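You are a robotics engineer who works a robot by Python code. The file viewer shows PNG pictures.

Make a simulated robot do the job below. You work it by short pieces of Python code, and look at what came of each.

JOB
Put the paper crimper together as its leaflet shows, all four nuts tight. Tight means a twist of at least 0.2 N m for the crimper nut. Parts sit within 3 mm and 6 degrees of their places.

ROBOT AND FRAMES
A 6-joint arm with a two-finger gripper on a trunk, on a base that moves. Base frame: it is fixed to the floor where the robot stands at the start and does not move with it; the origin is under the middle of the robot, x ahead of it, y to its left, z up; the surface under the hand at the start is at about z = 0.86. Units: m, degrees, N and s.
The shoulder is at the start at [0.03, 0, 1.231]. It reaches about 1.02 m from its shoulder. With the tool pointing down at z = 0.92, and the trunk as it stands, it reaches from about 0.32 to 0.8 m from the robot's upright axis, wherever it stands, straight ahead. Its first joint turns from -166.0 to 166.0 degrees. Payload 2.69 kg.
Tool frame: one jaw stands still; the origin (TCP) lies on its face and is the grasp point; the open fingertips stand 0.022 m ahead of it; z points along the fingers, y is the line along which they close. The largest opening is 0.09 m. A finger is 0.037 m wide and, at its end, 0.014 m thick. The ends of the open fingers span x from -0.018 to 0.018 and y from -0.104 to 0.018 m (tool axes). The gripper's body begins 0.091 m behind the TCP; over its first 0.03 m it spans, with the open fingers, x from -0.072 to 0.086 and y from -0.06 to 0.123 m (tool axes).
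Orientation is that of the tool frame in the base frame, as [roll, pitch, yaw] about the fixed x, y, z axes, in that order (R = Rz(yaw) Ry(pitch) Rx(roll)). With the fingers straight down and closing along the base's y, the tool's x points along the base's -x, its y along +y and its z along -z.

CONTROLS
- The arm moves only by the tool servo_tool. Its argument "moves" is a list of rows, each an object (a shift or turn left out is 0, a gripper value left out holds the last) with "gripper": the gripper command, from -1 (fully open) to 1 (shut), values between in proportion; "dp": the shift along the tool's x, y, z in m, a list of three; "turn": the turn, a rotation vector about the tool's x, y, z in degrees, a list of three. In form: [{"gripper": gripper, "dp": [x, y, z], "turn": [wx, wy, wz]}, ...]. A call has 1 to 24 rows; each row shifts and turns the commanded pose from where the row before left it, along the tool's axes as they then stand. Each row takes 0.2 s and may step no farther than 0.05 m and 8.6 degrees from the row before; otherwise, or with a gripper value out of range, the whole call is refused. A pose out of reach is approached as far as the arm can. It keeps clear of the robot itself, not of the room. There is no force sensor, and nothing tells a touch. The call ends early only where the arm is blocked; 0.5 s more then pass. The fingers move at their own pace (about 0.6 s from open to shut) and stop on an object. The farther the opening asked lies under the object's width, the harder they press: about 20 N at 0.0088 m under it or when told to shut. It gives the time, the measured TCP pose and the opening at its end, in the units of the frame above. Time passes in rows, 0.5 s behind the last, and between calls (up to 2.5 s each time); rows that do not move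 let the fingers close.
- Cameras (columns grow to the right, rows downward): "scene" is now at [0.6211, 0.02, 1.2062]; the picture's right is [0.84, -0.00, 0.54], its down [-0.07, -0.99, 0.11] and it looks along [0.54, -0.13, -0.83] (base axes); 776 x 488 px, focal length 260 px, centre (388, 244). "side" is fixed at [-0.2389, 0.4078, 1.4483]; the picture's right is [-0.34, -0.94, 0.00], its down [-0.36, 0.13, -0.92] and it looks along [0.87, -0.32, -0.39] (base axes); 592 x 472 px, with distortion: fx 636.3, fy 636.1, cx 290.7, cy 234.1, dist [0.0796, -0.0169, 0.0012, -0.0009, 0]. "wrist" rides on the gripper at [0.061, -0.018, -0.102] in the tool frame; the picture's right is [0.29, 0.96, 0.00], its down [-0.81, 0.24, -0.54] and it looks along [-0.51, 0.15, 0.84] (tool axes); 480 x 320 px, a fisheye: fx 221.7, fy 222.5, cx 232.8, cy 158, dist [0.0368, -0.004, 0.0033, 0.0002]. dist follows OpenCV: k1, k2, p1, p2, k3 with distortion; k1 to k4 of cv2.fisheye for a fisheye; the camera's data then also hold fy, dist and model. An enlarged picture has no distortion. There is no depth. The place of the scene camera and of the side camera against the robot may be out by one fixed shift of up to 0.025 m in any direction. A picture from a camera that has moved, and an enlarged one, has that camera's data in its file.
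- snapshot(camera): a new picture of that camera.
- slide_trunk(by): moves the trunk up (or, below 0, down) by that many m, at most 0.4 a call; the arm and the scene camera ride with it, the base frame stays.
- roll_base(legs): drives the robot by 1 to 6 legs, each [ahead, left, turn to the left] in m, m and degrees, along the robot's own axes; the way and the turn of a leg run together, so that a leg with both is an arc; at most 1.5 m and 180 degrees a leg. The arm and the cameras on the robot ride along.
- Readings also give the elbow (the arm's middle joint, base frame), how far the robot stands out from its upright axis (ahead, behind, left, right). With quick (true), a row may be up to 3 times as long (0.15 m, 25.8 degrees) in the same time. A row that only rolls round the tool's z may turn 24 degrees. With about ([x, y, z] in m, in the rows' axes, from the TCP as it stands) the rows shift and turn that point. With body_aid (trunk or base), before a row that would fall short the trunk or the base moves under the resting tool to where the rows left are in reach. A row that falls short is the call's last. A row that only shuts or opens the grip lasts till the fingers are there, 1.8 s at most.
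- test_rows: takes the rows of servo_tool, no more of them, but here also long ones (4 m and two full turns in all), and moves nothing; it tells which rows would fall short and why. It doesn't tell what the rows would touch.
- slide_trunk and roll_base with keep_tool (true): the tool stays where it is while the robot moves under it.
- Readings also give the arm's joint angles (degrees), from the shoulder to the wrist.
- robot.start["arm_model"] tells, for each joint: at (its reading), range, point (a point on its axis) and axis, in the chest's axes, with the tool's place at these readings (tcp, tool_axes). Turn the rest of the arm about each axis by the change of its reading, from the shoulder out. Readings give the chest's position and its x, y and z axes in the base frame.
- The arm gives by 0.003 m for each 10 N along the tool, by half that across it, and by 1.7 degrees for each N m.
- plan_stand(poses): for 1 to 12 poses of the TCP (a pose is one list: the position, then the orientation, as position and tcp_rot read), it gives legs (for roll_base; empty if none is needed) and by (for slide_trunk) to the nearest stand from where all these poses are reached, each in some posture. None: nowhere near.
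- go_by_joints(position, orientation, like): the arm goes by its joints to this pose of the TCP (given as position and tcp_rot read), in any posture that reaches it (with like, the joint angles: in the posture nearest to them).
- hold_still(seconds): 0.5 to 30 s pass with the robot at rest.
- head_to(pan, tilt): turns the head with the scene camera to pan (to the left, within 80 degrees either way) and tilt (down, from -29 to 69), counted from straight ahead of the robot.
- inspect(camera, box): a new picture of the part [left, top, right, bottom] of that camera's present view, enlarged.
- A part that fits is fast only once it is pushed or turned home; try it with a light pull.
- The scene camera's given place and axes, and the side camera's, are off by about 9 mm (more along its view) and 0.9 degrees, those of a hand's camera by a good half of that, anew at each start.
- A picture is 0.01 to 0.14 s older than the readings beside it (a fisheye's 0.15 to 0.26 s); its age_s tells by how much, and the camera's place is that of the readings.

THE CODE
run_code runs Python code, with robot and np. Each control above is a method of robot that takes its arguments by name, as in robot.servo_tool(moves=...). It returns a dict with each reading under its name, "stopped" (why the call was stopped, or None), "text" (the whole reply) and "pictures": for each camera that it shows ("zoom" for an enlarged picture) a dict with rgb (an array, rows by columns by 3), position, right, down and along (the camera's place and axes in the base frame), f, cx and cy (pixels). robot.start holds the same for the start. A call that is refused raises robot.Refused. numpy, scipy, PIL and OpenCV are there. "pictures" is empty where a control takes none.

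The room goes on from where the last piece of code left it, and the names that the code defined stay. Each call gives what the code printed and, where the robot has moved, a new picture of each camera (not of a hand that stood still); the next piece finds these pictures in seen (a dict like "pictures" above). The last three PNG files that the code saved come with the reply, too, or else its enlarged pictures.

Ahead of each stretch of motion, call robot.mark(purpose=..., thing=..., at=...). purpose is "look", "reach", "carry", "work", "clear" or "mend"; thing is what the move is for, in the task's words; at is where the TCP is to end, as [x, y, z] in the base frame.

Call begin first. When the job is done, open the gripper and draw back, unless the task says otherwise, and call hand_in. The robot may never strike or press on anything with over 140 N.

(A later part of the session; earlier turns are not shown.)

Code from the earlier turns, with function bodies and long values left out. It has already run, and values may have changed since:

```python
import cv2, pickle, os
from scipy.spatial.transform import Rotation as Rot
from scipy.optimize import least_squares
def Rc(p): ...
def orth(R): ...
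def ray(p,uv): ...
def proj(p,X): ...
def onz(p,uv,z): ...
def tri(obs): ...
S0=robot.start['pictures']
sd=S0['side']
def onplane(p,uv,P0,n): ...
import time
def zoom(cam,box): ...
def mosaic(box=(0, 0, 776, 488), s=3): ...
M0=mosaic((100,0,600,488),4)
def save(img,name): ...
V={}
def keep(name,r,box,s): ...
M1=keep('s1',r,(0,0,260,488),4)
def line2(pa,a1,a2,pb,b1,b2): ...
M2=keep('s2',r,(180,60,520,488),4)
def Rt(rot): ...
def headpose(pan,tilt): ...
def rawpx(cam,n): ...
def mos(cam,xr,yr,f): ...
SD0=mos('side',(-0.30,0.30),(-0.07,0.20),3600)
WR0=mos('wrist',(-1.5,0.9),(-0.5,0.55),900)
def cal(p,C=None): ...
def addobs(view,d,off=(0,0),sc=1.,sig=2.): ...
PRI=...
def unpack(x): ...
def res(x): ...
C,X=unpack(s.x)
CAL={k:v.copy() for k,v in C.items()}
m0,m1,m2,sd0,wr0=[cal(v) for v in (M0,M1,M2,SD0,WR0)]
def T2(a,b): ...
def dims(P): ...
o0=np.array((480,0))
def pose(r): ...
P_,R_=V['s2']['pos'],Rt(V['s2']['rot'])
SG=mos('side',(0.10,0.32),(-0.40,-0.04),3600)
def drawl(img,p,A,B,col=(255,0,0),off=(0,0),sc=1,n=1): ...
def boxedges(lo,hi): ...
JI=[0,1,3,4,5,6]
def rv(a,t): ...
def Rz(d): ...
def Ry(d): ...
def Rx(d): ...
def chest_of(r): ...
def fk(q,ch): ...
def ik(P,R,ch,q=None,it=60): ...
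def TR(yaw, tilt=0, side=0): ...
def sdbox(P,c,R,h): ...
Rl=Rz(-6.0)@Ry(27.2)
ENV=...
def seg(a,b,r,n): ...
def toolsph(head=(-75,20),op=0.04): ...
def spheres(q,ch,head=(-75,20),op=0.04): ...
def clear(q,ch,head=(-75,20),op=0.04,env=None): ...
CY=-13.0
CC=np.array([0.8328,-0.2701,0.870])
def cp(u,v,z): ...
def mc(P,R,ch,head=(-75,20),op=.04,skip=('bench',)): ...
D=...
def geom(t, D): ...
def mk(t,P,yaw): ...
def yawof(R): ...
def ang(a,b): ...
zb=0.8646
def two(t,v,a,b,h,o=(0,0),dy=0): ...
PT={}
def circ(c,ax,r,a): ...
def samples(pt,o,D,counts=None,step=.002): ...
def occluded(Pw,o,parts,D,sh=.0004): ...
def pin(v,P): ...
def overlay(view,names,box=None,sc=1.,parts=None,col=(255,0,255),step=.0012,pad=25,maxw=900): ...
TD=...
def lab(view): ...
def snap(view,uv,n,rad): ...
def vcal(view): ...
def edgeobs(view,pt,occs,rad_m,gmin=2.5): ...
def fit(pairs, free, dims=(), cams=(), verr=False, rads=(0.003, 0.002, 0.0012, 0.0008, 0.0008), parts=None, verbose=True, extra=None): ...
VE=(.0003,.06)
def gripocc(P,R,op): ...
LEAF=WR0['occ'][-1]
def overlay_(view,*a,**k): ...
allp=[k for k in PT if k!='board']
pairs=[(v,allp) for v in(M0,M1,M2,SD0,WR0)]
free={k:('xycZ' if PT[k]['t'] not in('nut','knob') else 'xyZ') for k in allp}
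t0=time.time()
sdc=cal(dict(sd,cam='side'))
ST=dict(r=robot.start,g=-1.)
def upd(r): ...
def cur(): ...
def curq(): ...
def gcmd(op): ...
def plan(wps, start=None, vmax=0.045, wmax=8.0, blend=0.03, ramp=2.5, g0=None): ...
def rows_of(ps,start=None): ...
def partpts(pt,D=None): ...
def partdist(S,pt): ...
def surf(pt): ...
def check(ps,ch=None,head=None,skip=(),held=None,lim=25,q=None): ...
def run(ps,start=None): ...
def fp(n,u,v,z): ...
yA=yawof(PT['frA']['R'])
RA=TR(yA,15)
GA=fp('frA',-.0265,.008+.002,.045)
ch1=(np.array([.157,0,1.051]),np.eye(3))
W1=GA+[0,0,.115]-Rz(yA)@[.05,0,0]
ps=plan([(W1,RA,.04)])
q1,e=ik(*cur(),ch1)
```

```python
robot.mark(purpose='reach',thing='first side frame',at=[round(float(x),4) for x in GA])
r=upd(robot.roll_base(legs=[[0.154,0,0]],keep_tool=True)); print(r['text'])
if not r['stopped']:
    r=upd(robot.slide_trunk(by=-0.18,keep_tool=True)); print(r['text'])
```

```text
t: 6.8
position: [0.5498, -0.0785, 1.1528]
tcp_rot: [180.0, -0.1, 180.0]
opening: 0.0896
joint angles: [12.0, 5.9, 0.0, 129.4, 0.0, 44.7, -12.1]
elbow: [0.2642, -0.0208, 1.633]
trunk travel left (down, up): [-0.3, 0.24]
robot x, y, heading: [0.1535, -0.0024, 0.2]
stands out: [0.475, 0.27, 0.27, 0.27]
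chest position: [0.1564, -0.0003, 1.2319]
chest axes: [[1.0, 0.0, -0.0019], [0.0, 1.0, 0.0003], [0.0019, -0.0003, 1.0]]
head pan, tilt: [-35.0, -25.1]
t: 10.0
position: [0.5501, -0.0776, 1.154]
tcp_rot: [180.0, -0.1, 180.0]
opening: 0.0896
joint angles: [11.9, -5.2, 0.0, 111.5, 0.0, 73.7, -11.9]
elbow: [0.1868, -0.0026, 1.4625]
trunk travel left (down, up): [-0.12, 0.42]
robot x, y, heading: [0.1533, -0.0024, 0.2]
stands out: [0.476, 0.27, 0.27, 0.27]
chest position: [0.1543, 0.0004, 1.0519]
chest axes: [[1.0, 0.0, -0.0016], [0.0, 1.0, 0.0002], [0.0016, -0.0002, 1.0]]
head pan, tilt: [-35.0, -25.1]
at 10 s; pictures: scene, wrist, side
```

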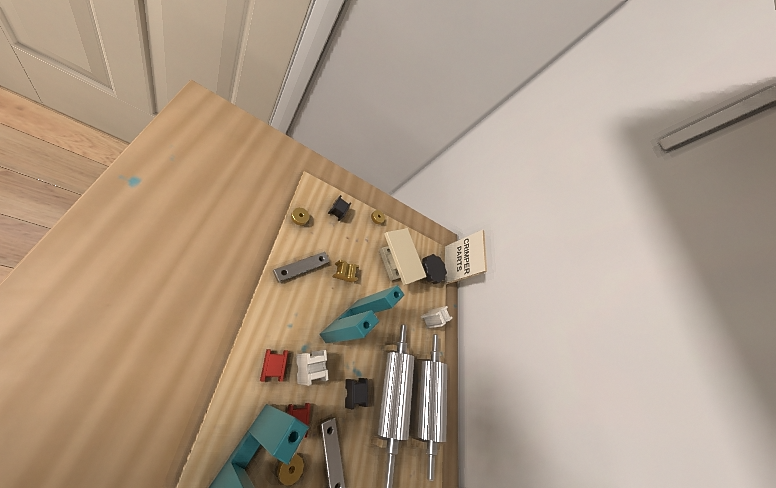

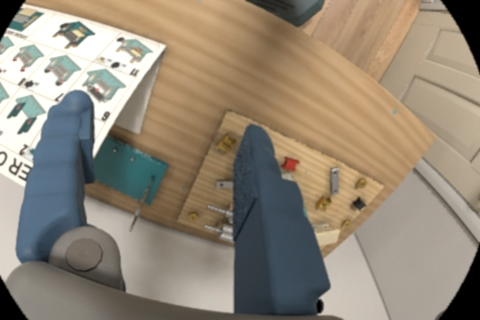

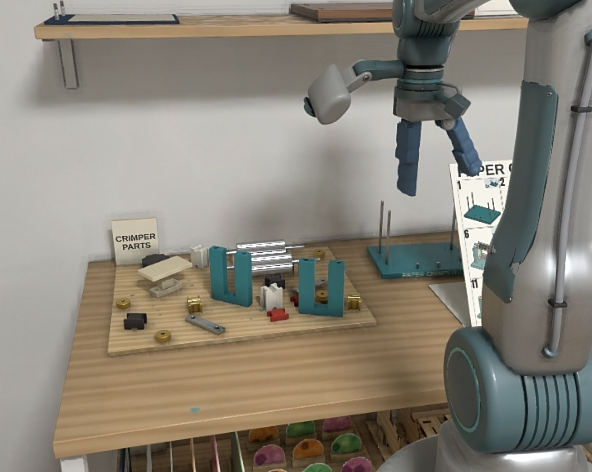

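```python
def smos(box,s): 
    m=mosaic(box,s); m['cam']='scene'; return m
def verr(view,names,parts=None,rads=(.003,.002,.0012,.0008),loose=(.005,1.)):
    global VE
    old=VE; VE=loose; view['err']=np.zeros(6); fit([(view,names)],{},verr=True,rads=rads,verbose=False,parts=parts); VE=old; e=view.pop('err')
    c=np.mean([(parts or PT)[n]['P'] for n in names],0); print('cam shift mm',(e[:3]*1000).round(2),'deg',np.degrees(e[3:]).round(3),'at parts mm',((e[:3]+np.cross(e[3:],c-view['position']))*1000).round(2)); return e
M3=smos((250,180,470,488),4); print(M3['position'])
verr(M3,allp)
P_,R_=cur()
WR1=mos('wrist',(-0.75,0.9),(-0.25,0.5),900); WR1['occ']=gripocc(P_,R_,.09)+[LEAF]; verr(WR1,allp)
for v in(M0,M1,M2,WR0): print((v['err'][:3]*1000).round(2),np.degrees(v['err'][3:]).round(3))
save(overlay(WR1,allp,box=(0,0,1480,670),sc=.8),'a.png')
```

```text
[0.6107 0.0893 1.2309]
cam shift mm [ 0.02 -0.04  0.11] deg [ 0.013  0.023 -0.002] at parts mm [-0.13  0.04  0.04]
cam shift mm [ 0.67 -0.62  1.16] deg [-0.028  0.07   0.059] at parts mm [-0.01 -0.48  0.67]
[ 0.    0.04 -0.05] [-0.009  0.012  0.003]
[-0.03 -0.02  0.02] [-0.019 -0.006  0.005]
[ 0.02 -0.02  0.02] [ 0.015  0.01  -0.006]
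[ 0.01 -0.    0.01] [-0.01   0.002 -0.001]
at 10 s; pictures: a.png
```

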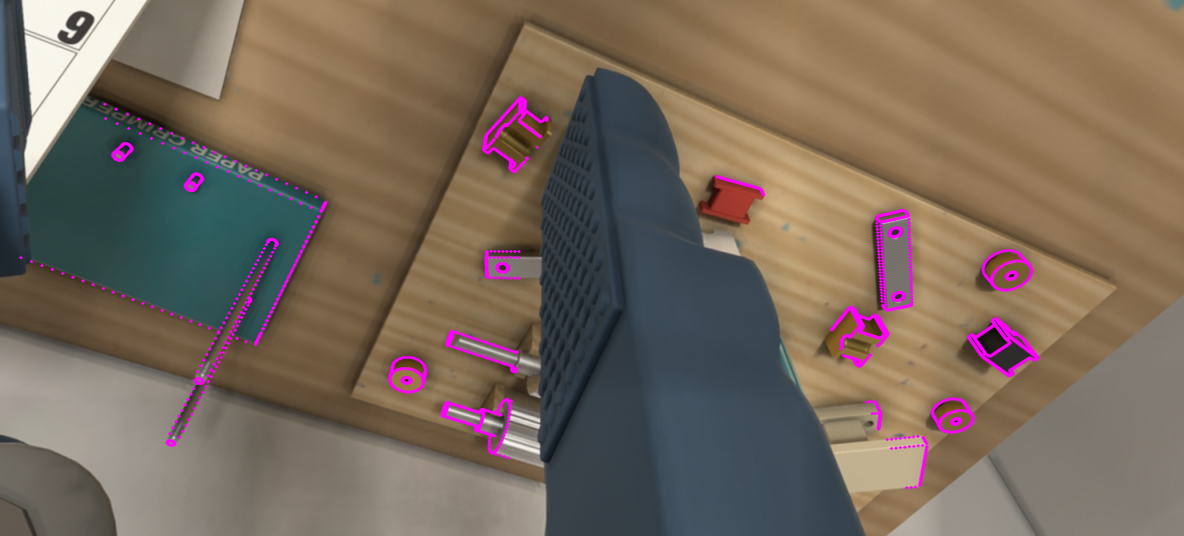

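```python
LOG=[]
def logpose():
    p=robot.snapshot(camera='scene')['pictures']['scene']; P,R=cur(); LOG.append(dict(P=P,R=R,cP=np.array(p['position']),cR=orth(Rc(p)),head=ST['r']['head pan, tilt'],q=ST['r']['joint angles'],ch=chest_of(ST['r']))); return LOG[-1]
for k in('s0','s1','s2'): LOG.append(dict(P=V[k]['pos'],R=Rt(V[k]['rot']),cP=V[k]['scene']['position'],cR=orth(Rc(V[k]['scene'])),head=V[k]['head']))
logpose()
ps=plan([(W1,RA,.04)]); check(ps,lim=50); r=run(ps)
l=logpose(); print(l['R'].T@(l['cP']-l['P']), l['R'].T@l['cR'], r['head pan, tilt'])
```

```text
rows 10 ik err 0.0000 q end [ 13.  11. 115.  19.  51. -84.] max dq [0. 2. 1. 3. 3. 9.] {'frA': (43, 9)}
t 13.2 pos [ 0.6412 -0.0467  1.0275] err mm [-1.7  0.1  1.7] deg [-0.09  0.05 -0.11] open 0.0395 q [13.2, 10.0, 0.0, 115.9, 18.4, 50.9, -84.3] chest z 1.0512
[-0.0597  0.1668 -0.0754] [[-0.8195 -0.2425 -0.5193]
 [ 0.0002 -0.9062  0.423 ]
 [-0.5731  0.3465  0.7426]] [-35.0, -25.1]
at 13 s; pictures: scene, wrist, side
```

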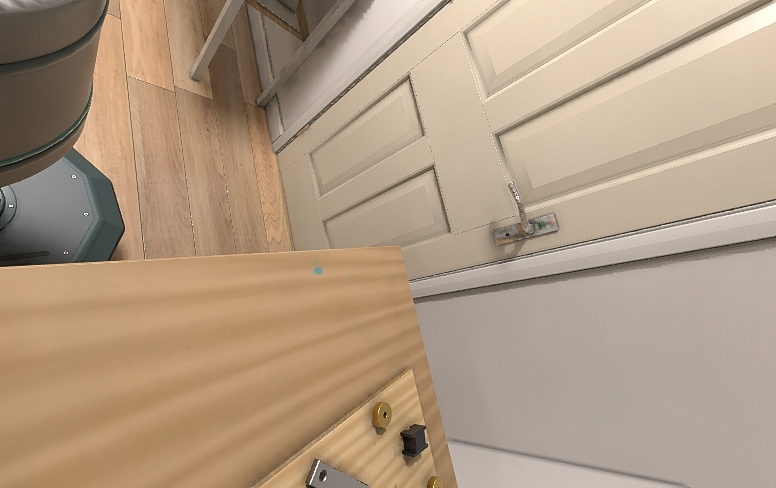

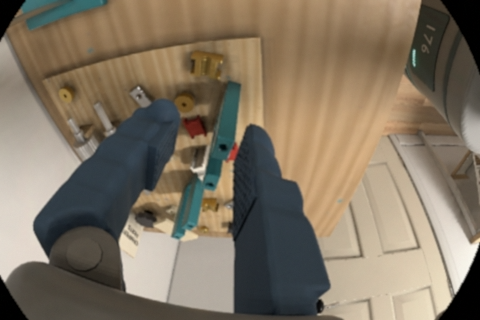

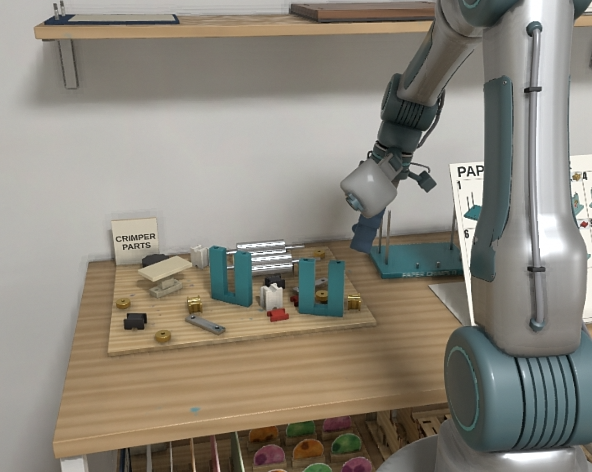

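```python
P_,R_=cur()
WR2=mos('wrist',(-1.15,0.35),(-0.65,0.5),900); WR2['occ']=gripocc(P_,R_,.04)+[LEAF]; WR2['log']=LOG[-1]; WR1['log']=LOG[-2]; WR0['log']=LOG[2]
M4=smos((290,360,460,488),4)
tgt=np.array([.60,-.53,1.02]); best=[]
for pan in range(-80,81,5):
    for tilt in range(-25,31,5):
        c,Rh=headpose(pan,tilt); o=P_+R_@c; d=(R_@Rh).T@(tgt-o); best.append((round(np.degrees(np.arccos(d[2]/np.linalg.norm(d)))),pan,tilt,o.round(2).tolist()))
print(sorted(best)[:4])
robot.mark(purpose='look',thing='leaflet steps 4, 5 and 10',at=[round(float(x),4) for x in P_])
r=upd(robot.head_to(pan=70,tilt=15)); logpose()
p=robot.snapshot(camera='scene')['pictures']['scene']; print(proj(p,tgt))
```

```text
[(10, 80, 30, [0.52, -0.16, 1.13]), (13, 75, 30, [0.53, -0.15, 1.12]), (16, 80, 25, [0.51, -0.15, 1.13]), (17, 70, 30, [0.53, -0.15, 1.12])]
[320.6972 392.3385]
at 15 s; pictures: scene, wrist, side, 130_zoom.png, 131_zoom.png, 132_zoom.png
```

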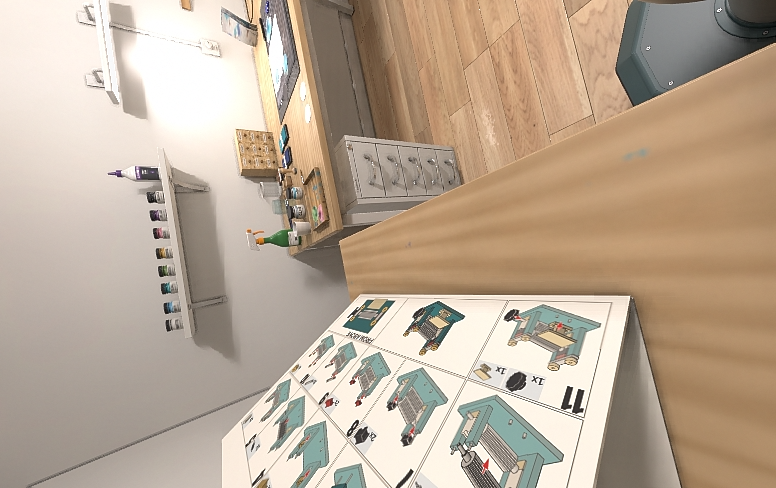

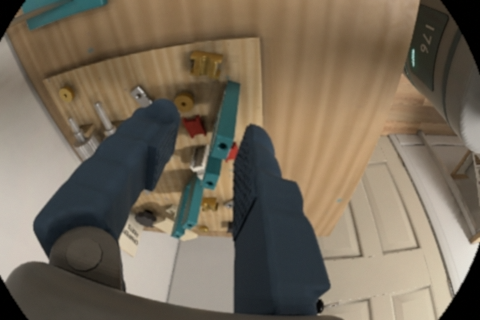

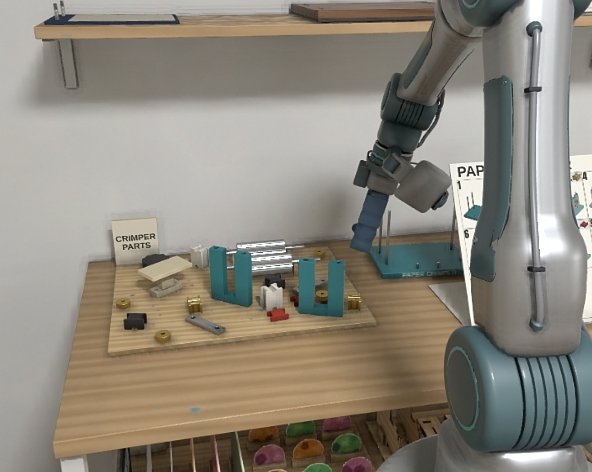

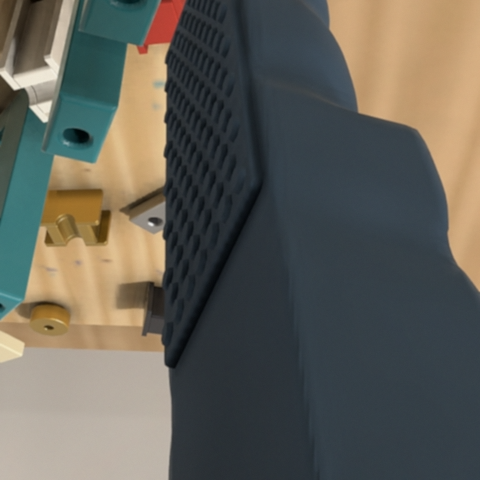

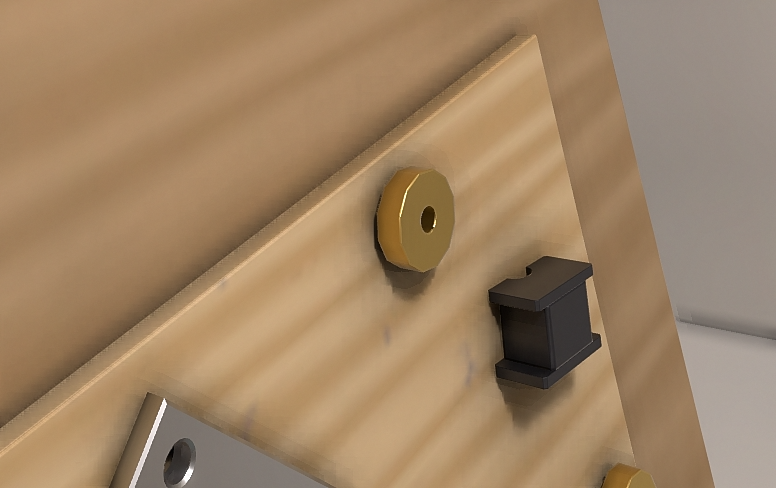

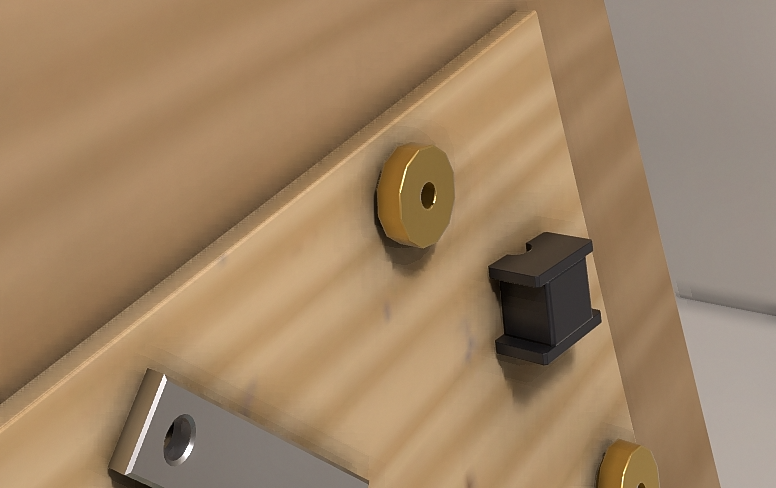

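```python
ML=smos((215,285,640,488),6); ML['log']=LOG[-1]
v=cal(ML)
# leaflet plane from its seen corners
src=np.array([(629,296),(361,294),(222,440)],float); 
TL=np.array([0.6844,-0.2198,1.1244]); nl=Rl[:,0]
cs=[onplane(v,(s_-(215,285))*6,TL,nl) for s_ in src]; print(np.array(cs))
e1=(cs[1]-cs[0]);e2=(cs[2]-cs[1]); ppm=2600; W=int(np.linalg.norm(e1)*ppm);H=int(np.linalg.norm(e2)*ppm)
gx,gy=np.meshgrid(np.linspace(-.02,1.02,W),np.linspace(1.02,-.02,H)); Pw=cs[0]+gx.reshape(-1,1)*e1+gy.reshape(-1,1)*e2
uv=pin(v,Pw).reshape(H,W,2).astype(np.float32); LF=cv2.remap(ML['rgb'],uv[...,0],uv[...,1],cv2.INTER_CUBIC); save(LF,'a.png')
```

```text
[[ 0.5449 -0.2097  0.8524]
 [ 0.4805 -0.6944  0.8263]
 [ 0.6373 -0.6641  1.1235]]
at 15 s; pictures: a.png
```

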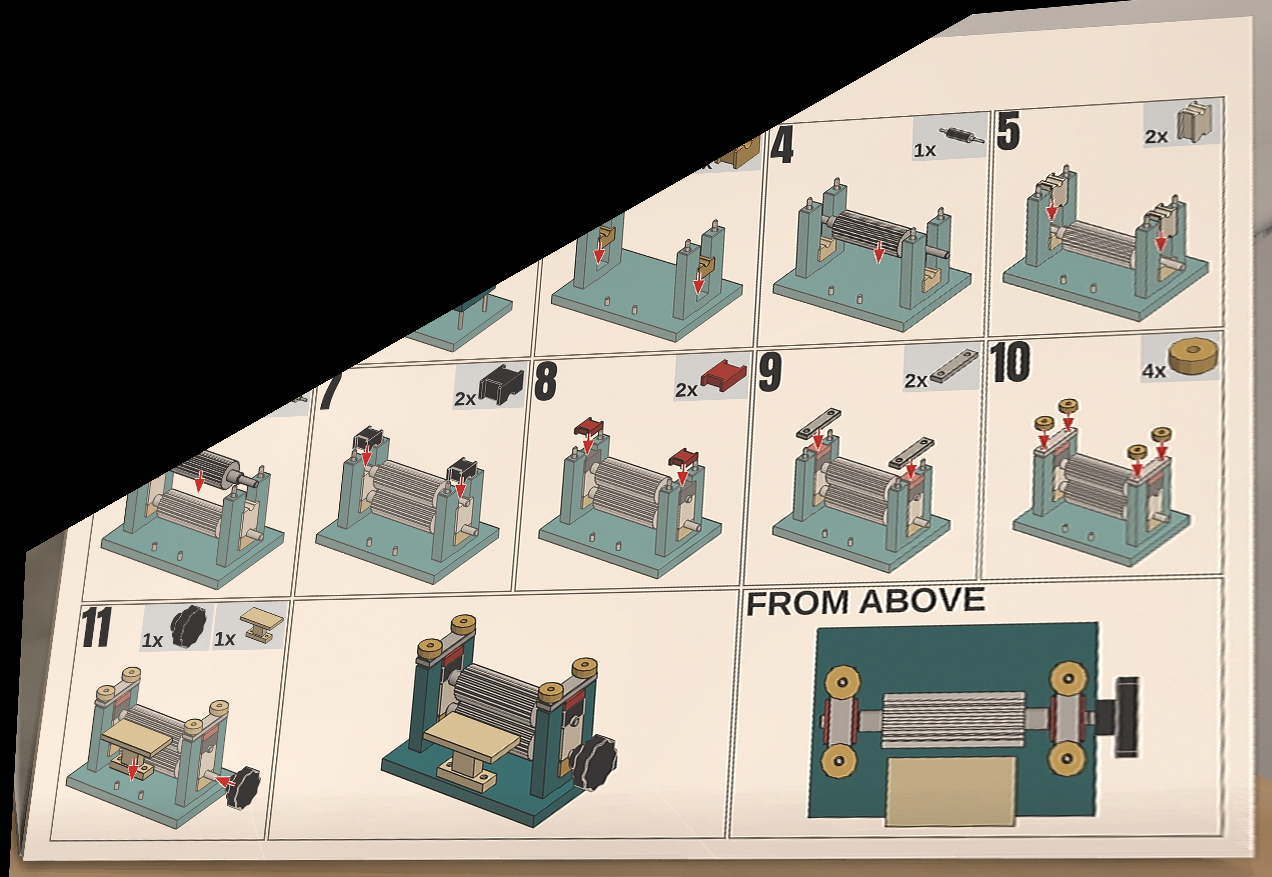

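```python
robot.mark(purpose='look',thing='first side frame',at=[round(float(x),4) for x in P_])
r=upd(robot.head_to(pan=-25,tilt=22)); logpose()
M5=smos((130,130,640,488),3); M5['log']=LOG[-1]; M5['occ']=gripocc(P_,R_,.04)
for l in LOG:
    Rr=l['R'].T@l['cR']; al=Rr[:,2]; pan=np.degrees(np.arctan2(Rr[2,0],-Rr[0,0])); tilt=np.degrees(-np.arcsin(al[1])); c,Rh=headpose(pan,tilt)
    print(l['head'],round(pan,2),round(tilt,2),'roll',round(np.degrees(Rr[1,0]),2),'tool-frame resid mm',((l['R'].T@(l['cP']-l['P'])-c)*1000).round(1),'base',((l['cP']-l['P']-l['R']@c)*1000).round(1))
save(overlay(M5,allp,box=(0,0,1530,1074),sc=.7),'a.png'); save(overlay(WR2,allp,box=(0,0,1350,1035),sc=.8),'b.png')
```

```text
[-32.7, 7.7] -32.78 7.66 roll -0.01 tool-frame resid mm [ 0.1  0.1 -0. ] base [-0.1  0.1  0. ]
[-74.9, 25.1] -74.91 25.04 roll -0.04 tool-frame resid mm [ 0.  -0.1 -0. ] base [-0.  -0.1  0. ]
[-35.0, -25.1] -34.99 -25.1 roll -0.02 tool-frame resid mm [ 0.  -0.1 -0. ] base [-0.  -0.1  0. ]
[-35.0, -25.1] -35.02 -25.1 roll -0.01 tool-frame resid mm [1.  0.4 0.4] base [-1.   0.4 -0.4]
[-35.0, -25.1] -34.97 -25.02 roll 0.01 tool-frame resid mm [1.7 0.4 1.9] base [-0.9 -0.8 -2.3]
[70.0, 15.1] 70.07 15.07 roll -0.04 tool-frame resid mm [0.8 0.9 0.9] base [-1.  -0.  -1.1]
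[-25.1, 22.1] -25.01 22.12 roll -0.02 tool-frame resid mm [0.8 0.9 0.9] base [-1.1 -0.1 -1.1]
at 17 s; pictures: scene, wrist, side, a.png, b.png
```

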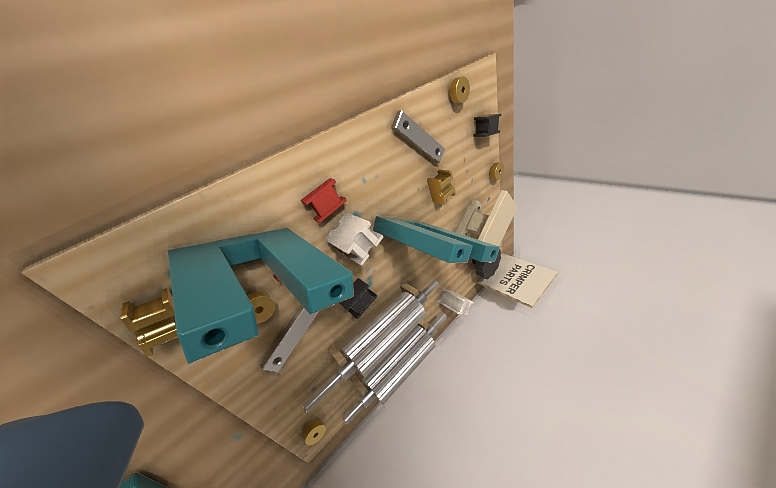

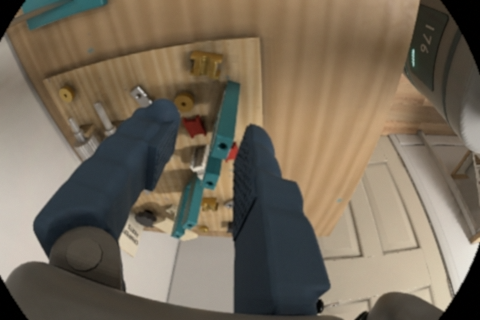

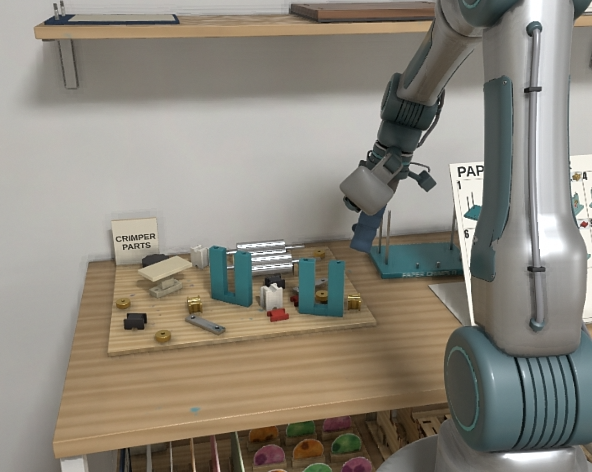

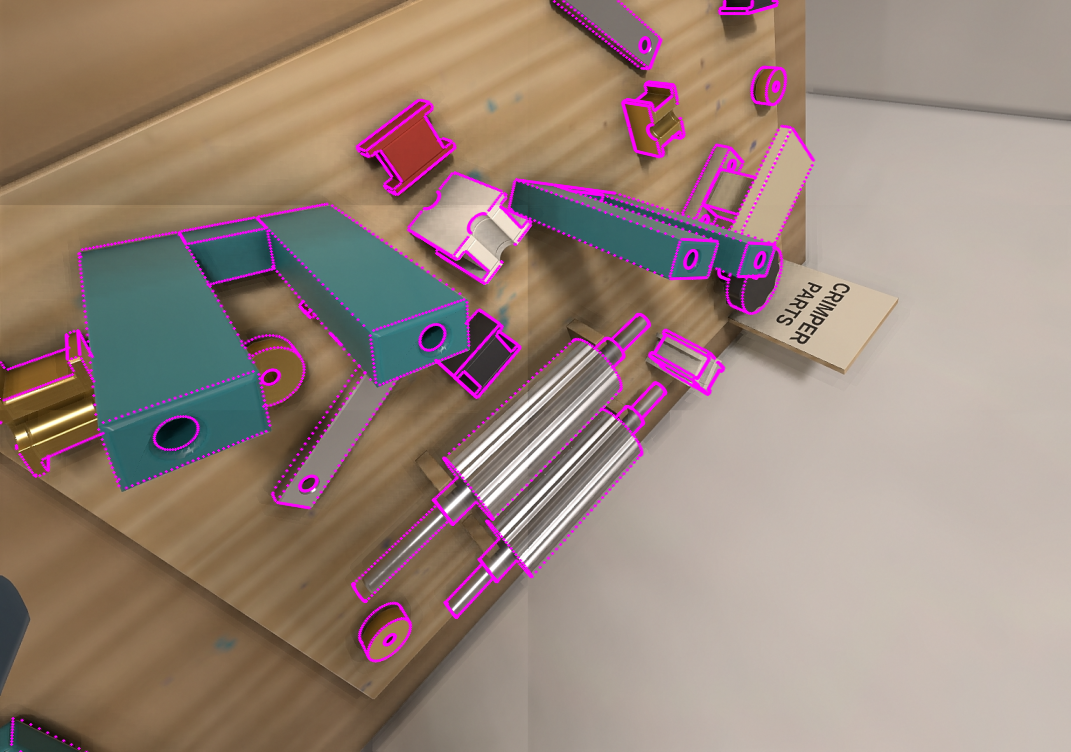

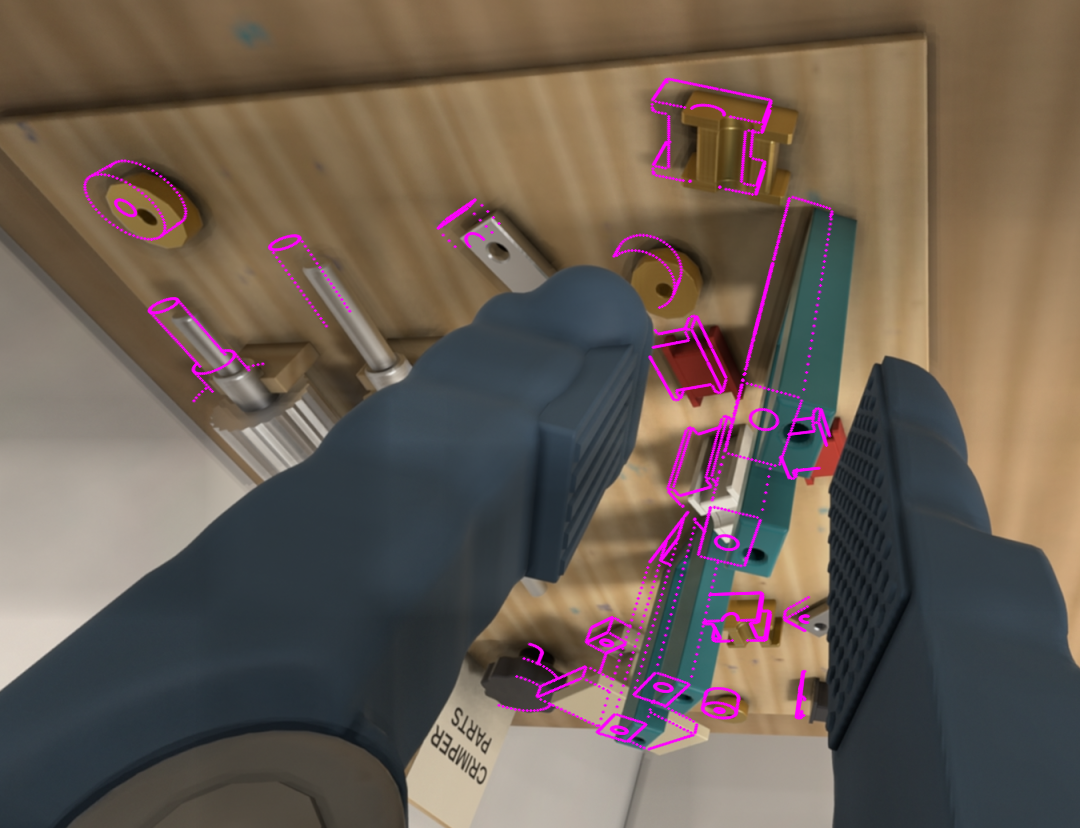

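```python
WOFF=None
pw=robot.snapshot(camera='wrist')['pictures']['wrist']; P,R=cur(); print('wrist in tool',R.T@(pw['position']-P), WR2['position']-pw['position'])
R0_=Rt(robot.start['tcp_rot']); print(R0_.T@(S0['wrist']['position']-robot.start['position'])); print(R.T@orth(Rc(pw)))
sh=CAL['scene'][6:9].copy()
for p in PT.values(): p['P']=p['P']-sh
CAL['scene'][6:9]=0; CAL['side'][:3]-=orth(Rc(sd)).T@sh
WR2['err']=np.zeros(6); e2=verr(WR2,allp,rads=(.008,.006,.004,.003,.002,.001),loose=(.01,1.))
e0=verr(WR0,allp,rads=(.008,.006,.004,.003,.002,.001),loose=(.01,1.))
for v,e in((WR2,e2),(WR0,e0)):
    Rv=orth(Rc(v)); print('cam frame',(Rv.T@e[:3]*1000).round(2),(Rv.T@e[3:]*1000).round(2))
```

```text
wrist in tool [ 0.0613 -0.0196 -0.1018] [-0.0013 -0.0003 -0.0006]
[ 0.0598 -0.0195 -0.1031]
[[ 0.2877 -0.8091 -0.5124]
 [ 0.9577  0.2445  0.1516]
 [ 0.0027 -0.5344  0.8452]]
cam shift mm [-0.95  0.44  2.84] deg [-0.29   0.132  0.003] at parts mm [-1.51 -0.74  1.19]
cam shift mm [5.52 1.01 5.18] deg [ 0.089  0.772 -0.355] at parts mm [ 1.64 -0.37  1.23]
cam frame [ 0.82  2.25 -1.85] [5.45 1.04 0.43]
cam frame [-0.62  7.48 -1.41] [12.45  1.23  8.12]
at 17 s; pictures: none, as the robot has not moved
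```

```python
CAL['wrist'][:3]-=orth(Rc(WR0)).T@sh
print(CAL['wrist'])
e2=verr(WR2,allp,rads=(.006,.004,.003,.002,.001),loose=(.01,.3)); WR2['err']=e2
e0=verr(WR0,allp,rads=(.002,.001),loose=(.01,.3))
D['aL']=.112; PT['white2']['R']=Rz(8)
VIEWS=[M0,M1,M2,M3,M4,M5,SD0,WR0,WR1,WR2]
for v in VIEWS:
    if v['cam']=='scene': v['err']=np.zeros(6)
VE=(.0004,.05)
pairs=[(v,allp) for v in VIEWS]
fit(pairs,free,dims=list(D),cams=('scene','side','wrist'),verr=True,rads=(.0025,.002,.0015,.001,.0008,.0008))
for v in VIEWS:
    if 'err' in v: print(v['cam'],(v['err'][:3]*1000).round(2),np.degrees(v['err'][3:]).round(3))
save(overlay(WR2,allp,box=(0,0,1350,1035),sc=.8),'b.png')
```

```text
[-0.0036  0.0078 -0.0048  0.0042 -0.0065 -0.0029]
cam shift mm [-2.42  3.19 -1.3 ] deg [-0.244 -0.479 -0.265] at parts mm [ 0.65  1.3  -0.7 ]
cam shift mm [ 0.32 -0.24  0.19] deg [0.013 0.052 0.004] at parts mm [-0.03 -0.13 -0.05]
base    [ 836.8 -271.4  870.3] [  0.   0. -13.] n 1188 mad 0.15 sd 
frA     [694.   14.9 863.9] [ 0.    0.   59.97] n 893 mad 0.07 sd 
frB     [793.1 154.6 863.9] [ 0.    0.   44.44] n 1073 mad 0.09 sd 
strap1  [721.7 221.9 863.9] [ 0.    0.   33.41] n 536 mad 0.11 sd 
strap2  [793.7  -6.  863.9] [  0.     0.   -73.66] n 342 mad 0.06 sd 
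nutA    [743.3  -8.3 863.9] [0. 0. 0.] n 208 mad 0.13 sd 
nutB    [924.7 -75.9 863.9] [0. 0. 0.] n 294 mad 0.17 sd 
nutC    [704.4 297.  863.9] [0. 0. 0.] n 285 mad 0.13 sd 
nutD    [843.3 346.5 863.9] [0. 0. 0.] n 315 mad 0.20 sd 
red1    [707.2  92.8 863.9] [ 0.   0.  89.5] n 342 mad 0.07 sd 
red2    [744.8  34.8 863.9] [ 0.    0.   91.67] n 167 mad 0.07 sd 
white1  [747.7  91.7 863.9] [  0.    0.  101.7] n 663 mad 0.10 sd 
white2  [972.7 177.6 863.9] [ 0.    0.   10.94] n 316 mad 0.48 sd 
black1  [818.   61.4 863.9] [ 0.    0.   94.09] n 488 mad 0.11 sd 
black2  [764.7 334.  863.9] [ 0.    0.   69.43] n 619 mad 0.13 sd 
brass1  [786.9 226.5 863.9] [  0.     0.   175.95] n 508 mad 0.16 sd 
brass2  [698.1 -52.2 863.9] [  0.     0.   156.57] n 428 mad 0.17 sd 
rollA   [874.9  60.2 889.1] [ 0.    0.   -8.02] n 1119 mad 0.12 sd 
rollB   [944.3  50.4 889. ] [ 0.    0.   -8.02] n 1189 mad 0.13 sd 
table   [876.1 263.  863.9] [ 0.    0.   26.13] n 908 mad 0.13 sd 
knob    [963.3 265.  863.9] [0. 0. 0.] n 187 mad 0.32 sd 
{'fH': 104.03, 'fT': 7.98, 'fO': 39.91, 'fI': 12.47, 'fS': 14.69, 'sp': 28.95, 'sv': 79.9, 'fh': 3.7, 'bx': 11.91, 'by': 8.57, 'bX': 16.97, 'bY': 11.61, 'gr': 4.92, 'hbrass': 19.35, 'hwhite': 39.85, 'hblack': 19.31, 'hred': 9.32, 'sL': 39.98, 'sW': 8.98, 'sH': 6.87, 'sh': 3.71, 'nR': 12.73, 'nH': 11.39, 'nh': 3.12, 'rR': 20.25, 'rL': 49.88, 'cR': 7.91, 'cL': 66.55, 'aR': 4.98, 'aS': 94.33, 'aL': 112.37, 'BU': 69.09, 'BV': 99.43, 'BH': 12.44, 'pH': 120.76, 'pR': 2.9, 'gU': -54.81, 'gV': 22.0, 'gH': 10.33, 'tU': 24.31, 'tV': 44.79, 'tH': 54.5, 'tT': 7.74, 'tO': -3.07, 'fU': 11.48, 'fV': 30.16, 'fZ': 11.42, 'cU': 11.42, 'cV': 13.6, 'kR': 27.62, 'kH': 31.08, 'kT': 12.27, 'hR': 9.85}
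scene [  8.76   0.69   3.84   6.22   0.82 -17.12   0.1    1.77  -8.03] sd [0.51 0.43 0.55 0.87 0.6  0.83 0.82 1.12 3.67]
side [-1.52  6.66  2.59  1.12 -2.36  0.77] sd [1.43 3.7  2.67 0.62 1.1  0.53]
wrist [-1.83  5.38  1.84  5.87 -7.04 -3.14] sd [1.13 2.17 3.01 0.95 1.08 1.06]
scene [-0.07  0.14 -0.04] [-0.025  0.001 -0.002]
scene [-0.02 -0.04  0.06] [-0.013 -0.008 -0.007]
scene [ 0.09 -0.04 -0.04] [ 0.007  0.008 -0.   ]
scene [ 0.01 -0.05  0.03] [0.006 0.01  0.001]
scene [-0.02 -0.01  0.  ] [ 0.003 -0.002  0.009]
scene [ 0.01  0.01 -0.02] [0.01  0.013 0.006]
wrist [ 0.    0.14 -0.23] [ 0.021  0.006 -0.007]
wrist [ 0.03 -0.19  0.3 ] [-0.004 -0.021  0.029]
wrist [-0.03  0.05 -0.03] [-0.025 -0.006 -0.029]
at 17 s; pictures: b.png
```

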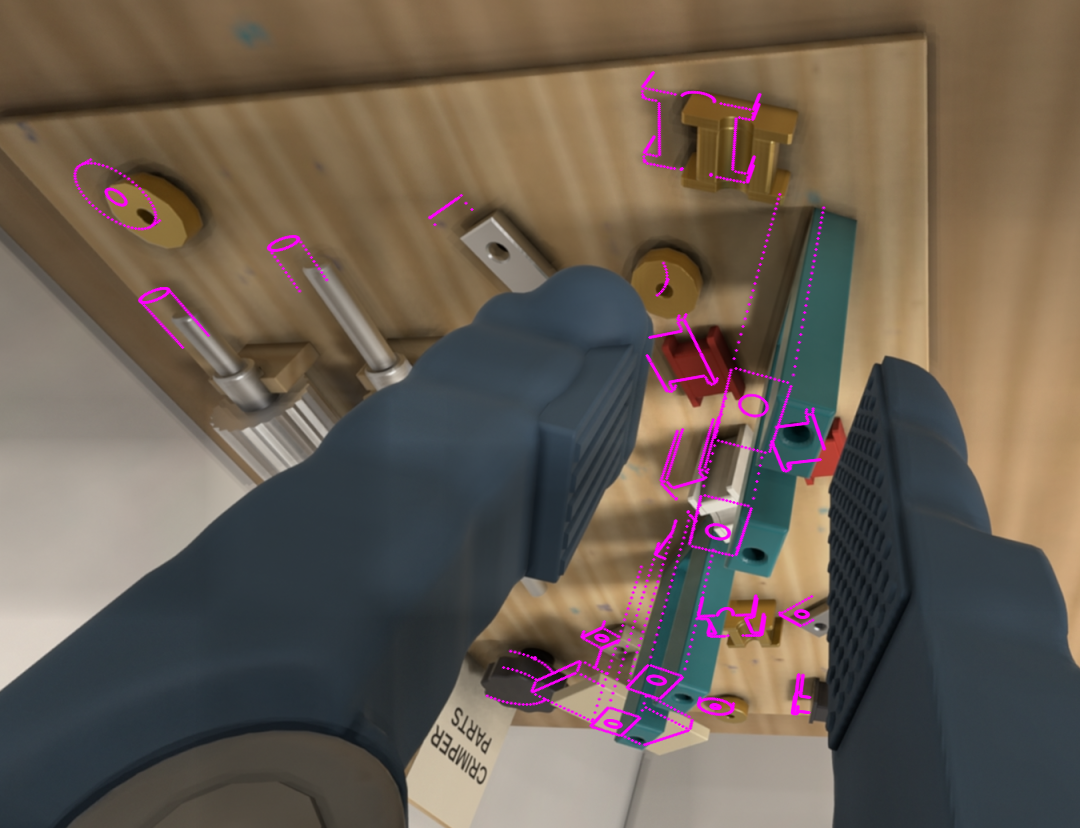

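```python
def pnp(view,pts,sc=1.,off=(0,0),prior=(.02,2.)):
    Pw=np.array([p for p,_ in pts]);uv=np.array([u for _,u in pts])/sc+off
    def f(e):
        view['err']=e; return np.r_[(pin(vcal(view),Pw)-uv).ravel()/2,e[:3]/prior[0],e[3:]/np.radians(prior[1])]
    s=least_squares(f,np.zeros(6),x_scale=.01); view['err']=s.x; print('pnp',(s.x[:3]*1000).round(1),np.degrees(s.x[3:]).round(2),(s.fun[:-6]*2).round(0)); return s.x
pnp(WR2,[(fp('nutB',0,0,.0115),(147,216)),(fp('strap2',.029,0,.007),(498,250)),(fp('nutA',0,0,.0115),(664,290)),(fp('frA',-.029,0,.104),(796,433)),(fp('frA',.029,0,.104),(755,555)),(fp('frB',-.029,0,.104),(683,698)),(fp('frB',.029,0,.104),(641,741)),(fp('strap1',.029,0,.007),(820,627)),(fp('frA',-.04,.008,0),(856,220))],sc=.8)
VE=(.02,2.); fit([(WR2,allp)],{},verr=True,rads=(.0015,.001,.0008),verbose=False); e=WR2['err']; print((e[:3]*1000).round(1),np.degrees(e[3:]).round(2))
# solve mount offset t (camera frame) and map shift s from the two hand attitudes
R0w,R2w=orth(Rc(WR0)),orth(Rc(WR2))
A=np.r_[np.c_[R0w,-np.eye(3)],np.c_[R2w,-np.eye(3)]]; b=np.r_[WR0['err'][:3],e[:3]]
W_=np.diag(1/np.r_[PRI['wrist'][:3],[.008]*3]); x=np.linalg.lstsq(np.r_[A/.0004,W_],np.r_[b/.0004,-W_@np.r_[CAL['wrist'][:3],CAL['scene'][6:9]]],rcond=None)[0]
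print('wrist t',(CAL['wrist'][:3]+x[:3])*1000,'scene shift',(CAL['scene'][6:9]+x[3:])*1000,'resid',(A@x-b)*1000)
save(overlay(WR2,allp,box=(0,0,1350,1035),sc=.6),'b.png')
```

```text
pnp [10.4 -7.3 -4.8] [-0.07 -0.03 -0.1 ] [-0.  2.  0.  2.  0. -0.  1. -0. -2. -0.  1. -0. -5. -1.  2. -0.  2. -2.]
[10.3 -8.2 -4.3] [ 0.03 -0.01  0.02]
wrist t [-3.1461 -4.0941 -7.8657] scene shift [-12.1498  -3.489   -4.2365] resid [ 0.0005  0.0468 -0.4079 -0.0309 -0.0555  0.3973]
at 17 s; pictures: b.png
```

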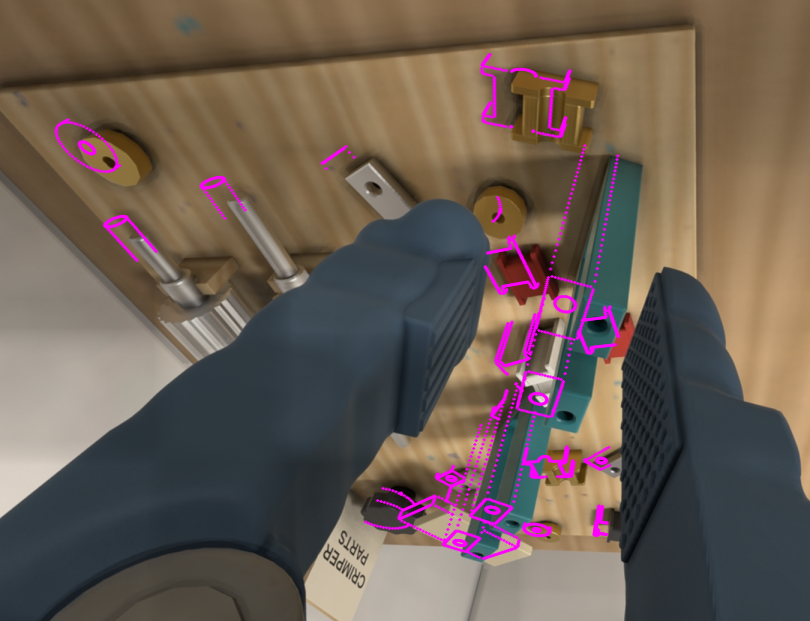

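```python
def overlay(view,names,box=None,sc=1.,parts=None,col=(255,0,255),step=.0012,pad=25,maxw=900):
    parts=parts or PT; v=vcal(view); o=v['position']; pts=[]
    for n in names:
        P,T,cs=samples(parts[n],o,D,step=step); P,T,_=samples(parts[n],o,D,counts=[c*2 if c>=14 else c for c in cs]); vis=~occluded(P,o,list(parts.values())+view.get('occ',[]),D)&((P-o)@v['along']>.01); pts.append(pin(v,P[vis]))
    pts=np.vstack(pts); H,W=view['rgb'].shape[:2]
    if box is None: box=[max(0,int(pts[:,0].min())-pad),max(0,int(pts[:,1].min())-pad),min(W,int(pts[:,0].max())+pad),min(H,int(pts[:,1].max())+pad)]; sc=min(sc,maxw/max(box[2]-box[0],box[3]-box[1]))
    img=cv2.resize(view['rgb'][box[1]:box[3],box[0]:box[2]],None,fx=sc,fy=sc,interpolation=cv2.INTER_CUBIC if sc>=1 else cv2.INTER_AREA)
    for p in (pts-box[:2]+.5)*sc-.5: 
        if np.abs(p).max()<1e4: cv2.circle(img,tuple(np.round(p*16).astype(int)),13,col,-1,cv2.LINE_AA,4)
    return img
def shiftmap(d):
    for p in PT.values(): p['P']=p['P']+d
    CAL['scene'][6:9]+=d; CAL['side'][:3]+=orth(Rc(sd)).T@d
shiftmap(x[3:]); CAL['wrist'][:3]+=x[:3]; WR2['err']=np.zeros(6)
PT['board']['P']=np.mean([X[n] for n in('bFL','bFR','bBL','bBR')],0)+(PT['frA']['P']-np.array([.6896,.0158,.8646]))
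PRI['scene'][6:9]=.012
VE=(.0004,.05)
fit(pairs,free,dims=list(D),cams=('scene','side','wrist'),verr=True,rads=(.0015,.001,.0008,.0008),verbose=False)
for k in CAL: print(k,(CAL[k]*1000).round(2))
for v in (WR0,WR1,WR2): print(v['cam'],(v['err'][:3]*1000).round(2),np.degrees(v['err'][3:]).round(3))
WT=np.array([0.061,-0.0188,-0.1022]); WRt=orth(R.T@orth(Rc(pw)))
def handof(view):
    R=orth(Rc(view))@WRt.T; return view['position']-R@WT,R
def fingergrid(view,P,R,box,sc):
    v=vcal(view); img=cv2.resize(view['rgb'][box[1]:box[3],box[0]:box[2]],None,fx=sc,fy=sc,interpolation=cv2.INTER_CUBIC)
    for a,b in boxedges((-.0185,0,-.06),(.0185,.014,.022)): drawl(img,v,P+R@a,P+R@b,off=box[:2],sc=sc)
    for z in np.arange(-.06,.021,.01): drawl(img,v,P+R@(-.0185,0,z),P+R@(.0185,0,z),(255,255,0) if abs(z)>1e-6 else (0,255,255),off=box[:2],sc=sc)
    drawl(img,v,P+R@(0,0,-.06),P+R@(0,0,.022),(0,255,0),off=box[:2],sc=sc); return img
Ph,Rh_=handof(WR2); print(Ph,cur()[0])
save(fingergrid(WR2,Ph,Rh_,(500,250,1350,1035),1),'a.png')
uv=proj(cal(dict(sd,cam='side')),Ph); n=(uv-(290.7,234.1))/636
SG2=mos('side',(n[0]-.05,n[0]+.14),(n[1]-.33,n[1]+.05),3600)
save(fingergrid(SG2,Ph,Rh_,(0,0,684,1368),.85),'b.png')
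M6=smos((0,360,200,488),3); save(fingergrid(M6,Ph,Rh_,(0,0,600,384),1),'c.png')
```

```text
scene [  8.91   0.89   3.47   6.03   0.85 -16.87 -12.04  -3.44  -4.86]
side [ 7.36  6.92 -4.84  1.23 -1.9   1.01]
wrist [-3.11 -4.08 -7.57  4.92 -6.87 -3.12]
wrist [-0.03  0.18 -0.16] [ 0.004  0.013 -0.025]
wrist [ 0.01 -0.2   0.41] [-0.019 -0.012  0.015]
wrist [ 0.05  0.03 -0.24] [0.001 0.005 0.011]
[ 0.6408 -0.0481  1.0259] [ 0.6418 -0.0474  1.027 ]
at 17 s; pictures: a.png, b.png, c.png
```

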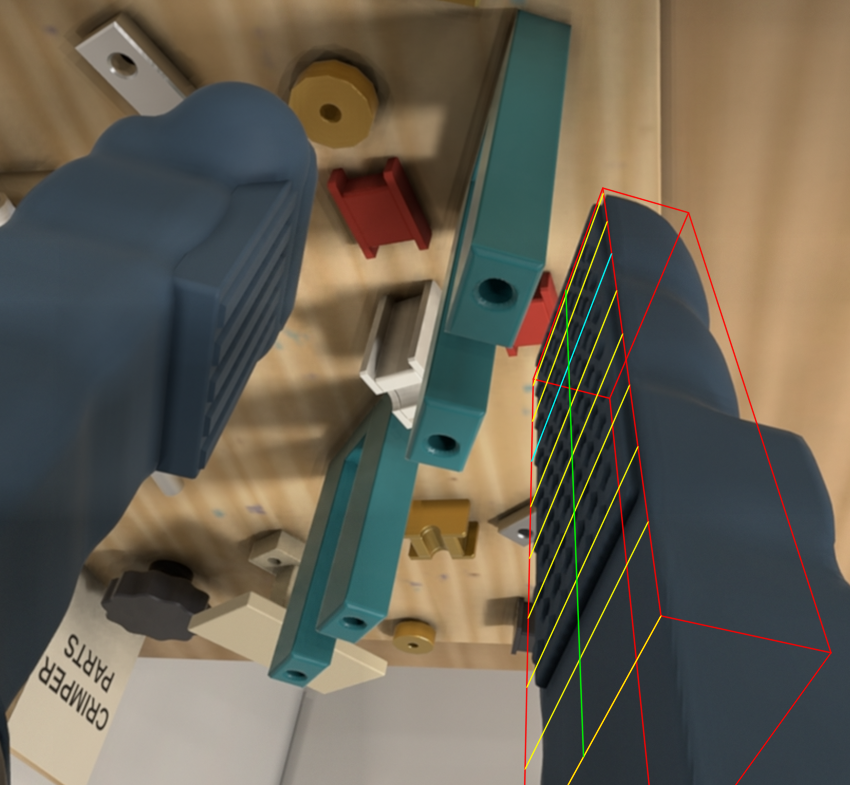

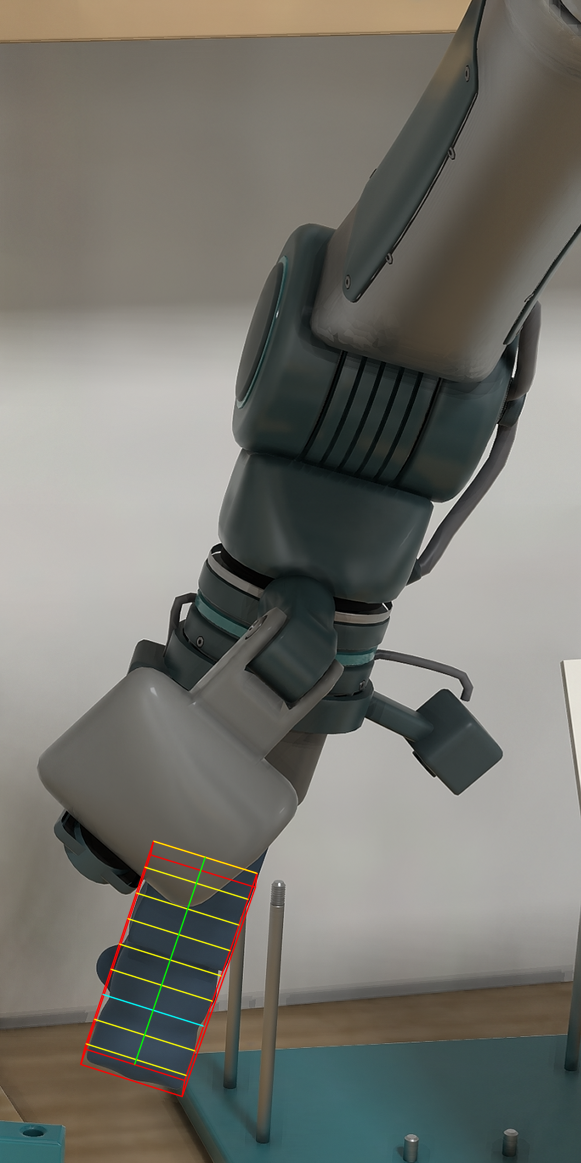

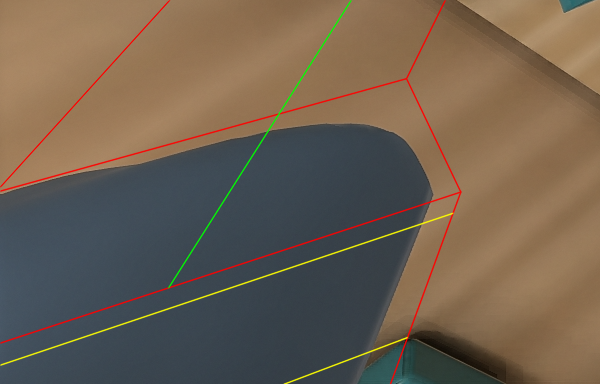

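```python
def toolcam(view):
    P,R=handof(view); v=cal(view); q=dict(v); q.update(position=R.T@(v['position']-P),right=R.T@v['right'],down=R.T@v['down'],along=R.T@v['along']); return q
def sym(view,a,b):
    v=toolcam(view); s=least_squares(lambda x:(pin(v,np.array([[x[0],x[1],x[2]],[-x[0],x[1],x[2]]]))-[a,b]).ravel(),[.016,-.04,0],x_scale=.01); return (s.x*1000).round(1),s.fun.round(1)
o=np.array([500,250])
print('open40 tip',*sym(WR2,o+(291,183),o+(283,335))); print('open40 root',*sym(WR2,o+(216,290),o+(200,468)))
print('fixed root',*sym(WR2,o+(638,478),o+(538,682)))
print('open90 tip',*sym(WR0,np.array((408,133))/.6,np.array((428,235))/.6)); print('open90 root',*sym(WR0,np.array((412,213))/.6,np.array((424,340))/.6))
def yzgrid(view,P,R,x,box,sc,ys=(-.11,.03),zs=(-.1,.03),lab=True):
    v=vcal(view); img=cv2.resize(view['rgb'][box[1]:box[3],box[0]:box[2]],None,fx=sc,fy=sc,interpolation=cv2.INTER_CUBIC); im0=img.copy()
    for z in np.arange(zs[0],zs[1]+1e-6,.01): drawl(img,v,P+R@(x,ys[0],z),P+R@(x,ys[1],z),(255,255,0) if abs(z)>1e-6 else (255,0,0),off=box[:2],sc=sc)
    for y in np.arange(ys[0],ys[1]+1e-6,.01): drawl(img,v,P+R@(x,y,zs[0]),P+R@(x,y,zs[1]),(255,255,0) if abs(y)>1e-6 else (255,0,0),off=box[:2],sc=sc)
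    return cv2.addWeighted(img,.5,im0,.5,0)
Ph0,Rh0=handof(WR0)
save(yzgrid(SG,Ph0,Rh0,.017,(200,740,780,1290),1.7),'a.png')
save(yzgrid(WR2,Ph,Rh_,.017,(200,250,1350,1035),.9,ys=(-.07,.03),zs=(-.06,.03)),'b.png')
```

```text
open40 tip [ 12.4 -42.1   7.4] [ 8.3  1.4 -9.2 -1.6]
open40 root [ 12.8 -43.5 -23.3] [ 3.2  0.4 -3.6 -0.5]
fixed root [ 15.8   0.8 -41.4] [-1.4 -0.7  1.7  0.8]
open90 tip [ 12.1 -90.8  -1.9] [ 8.1 -0.8 -9.   0.9]
open90 root [ 13.4 -73.9 -30.5] [-0.9  0.1  1.1 -0.1]
at 17 s; pictures: a.png, b.png
```

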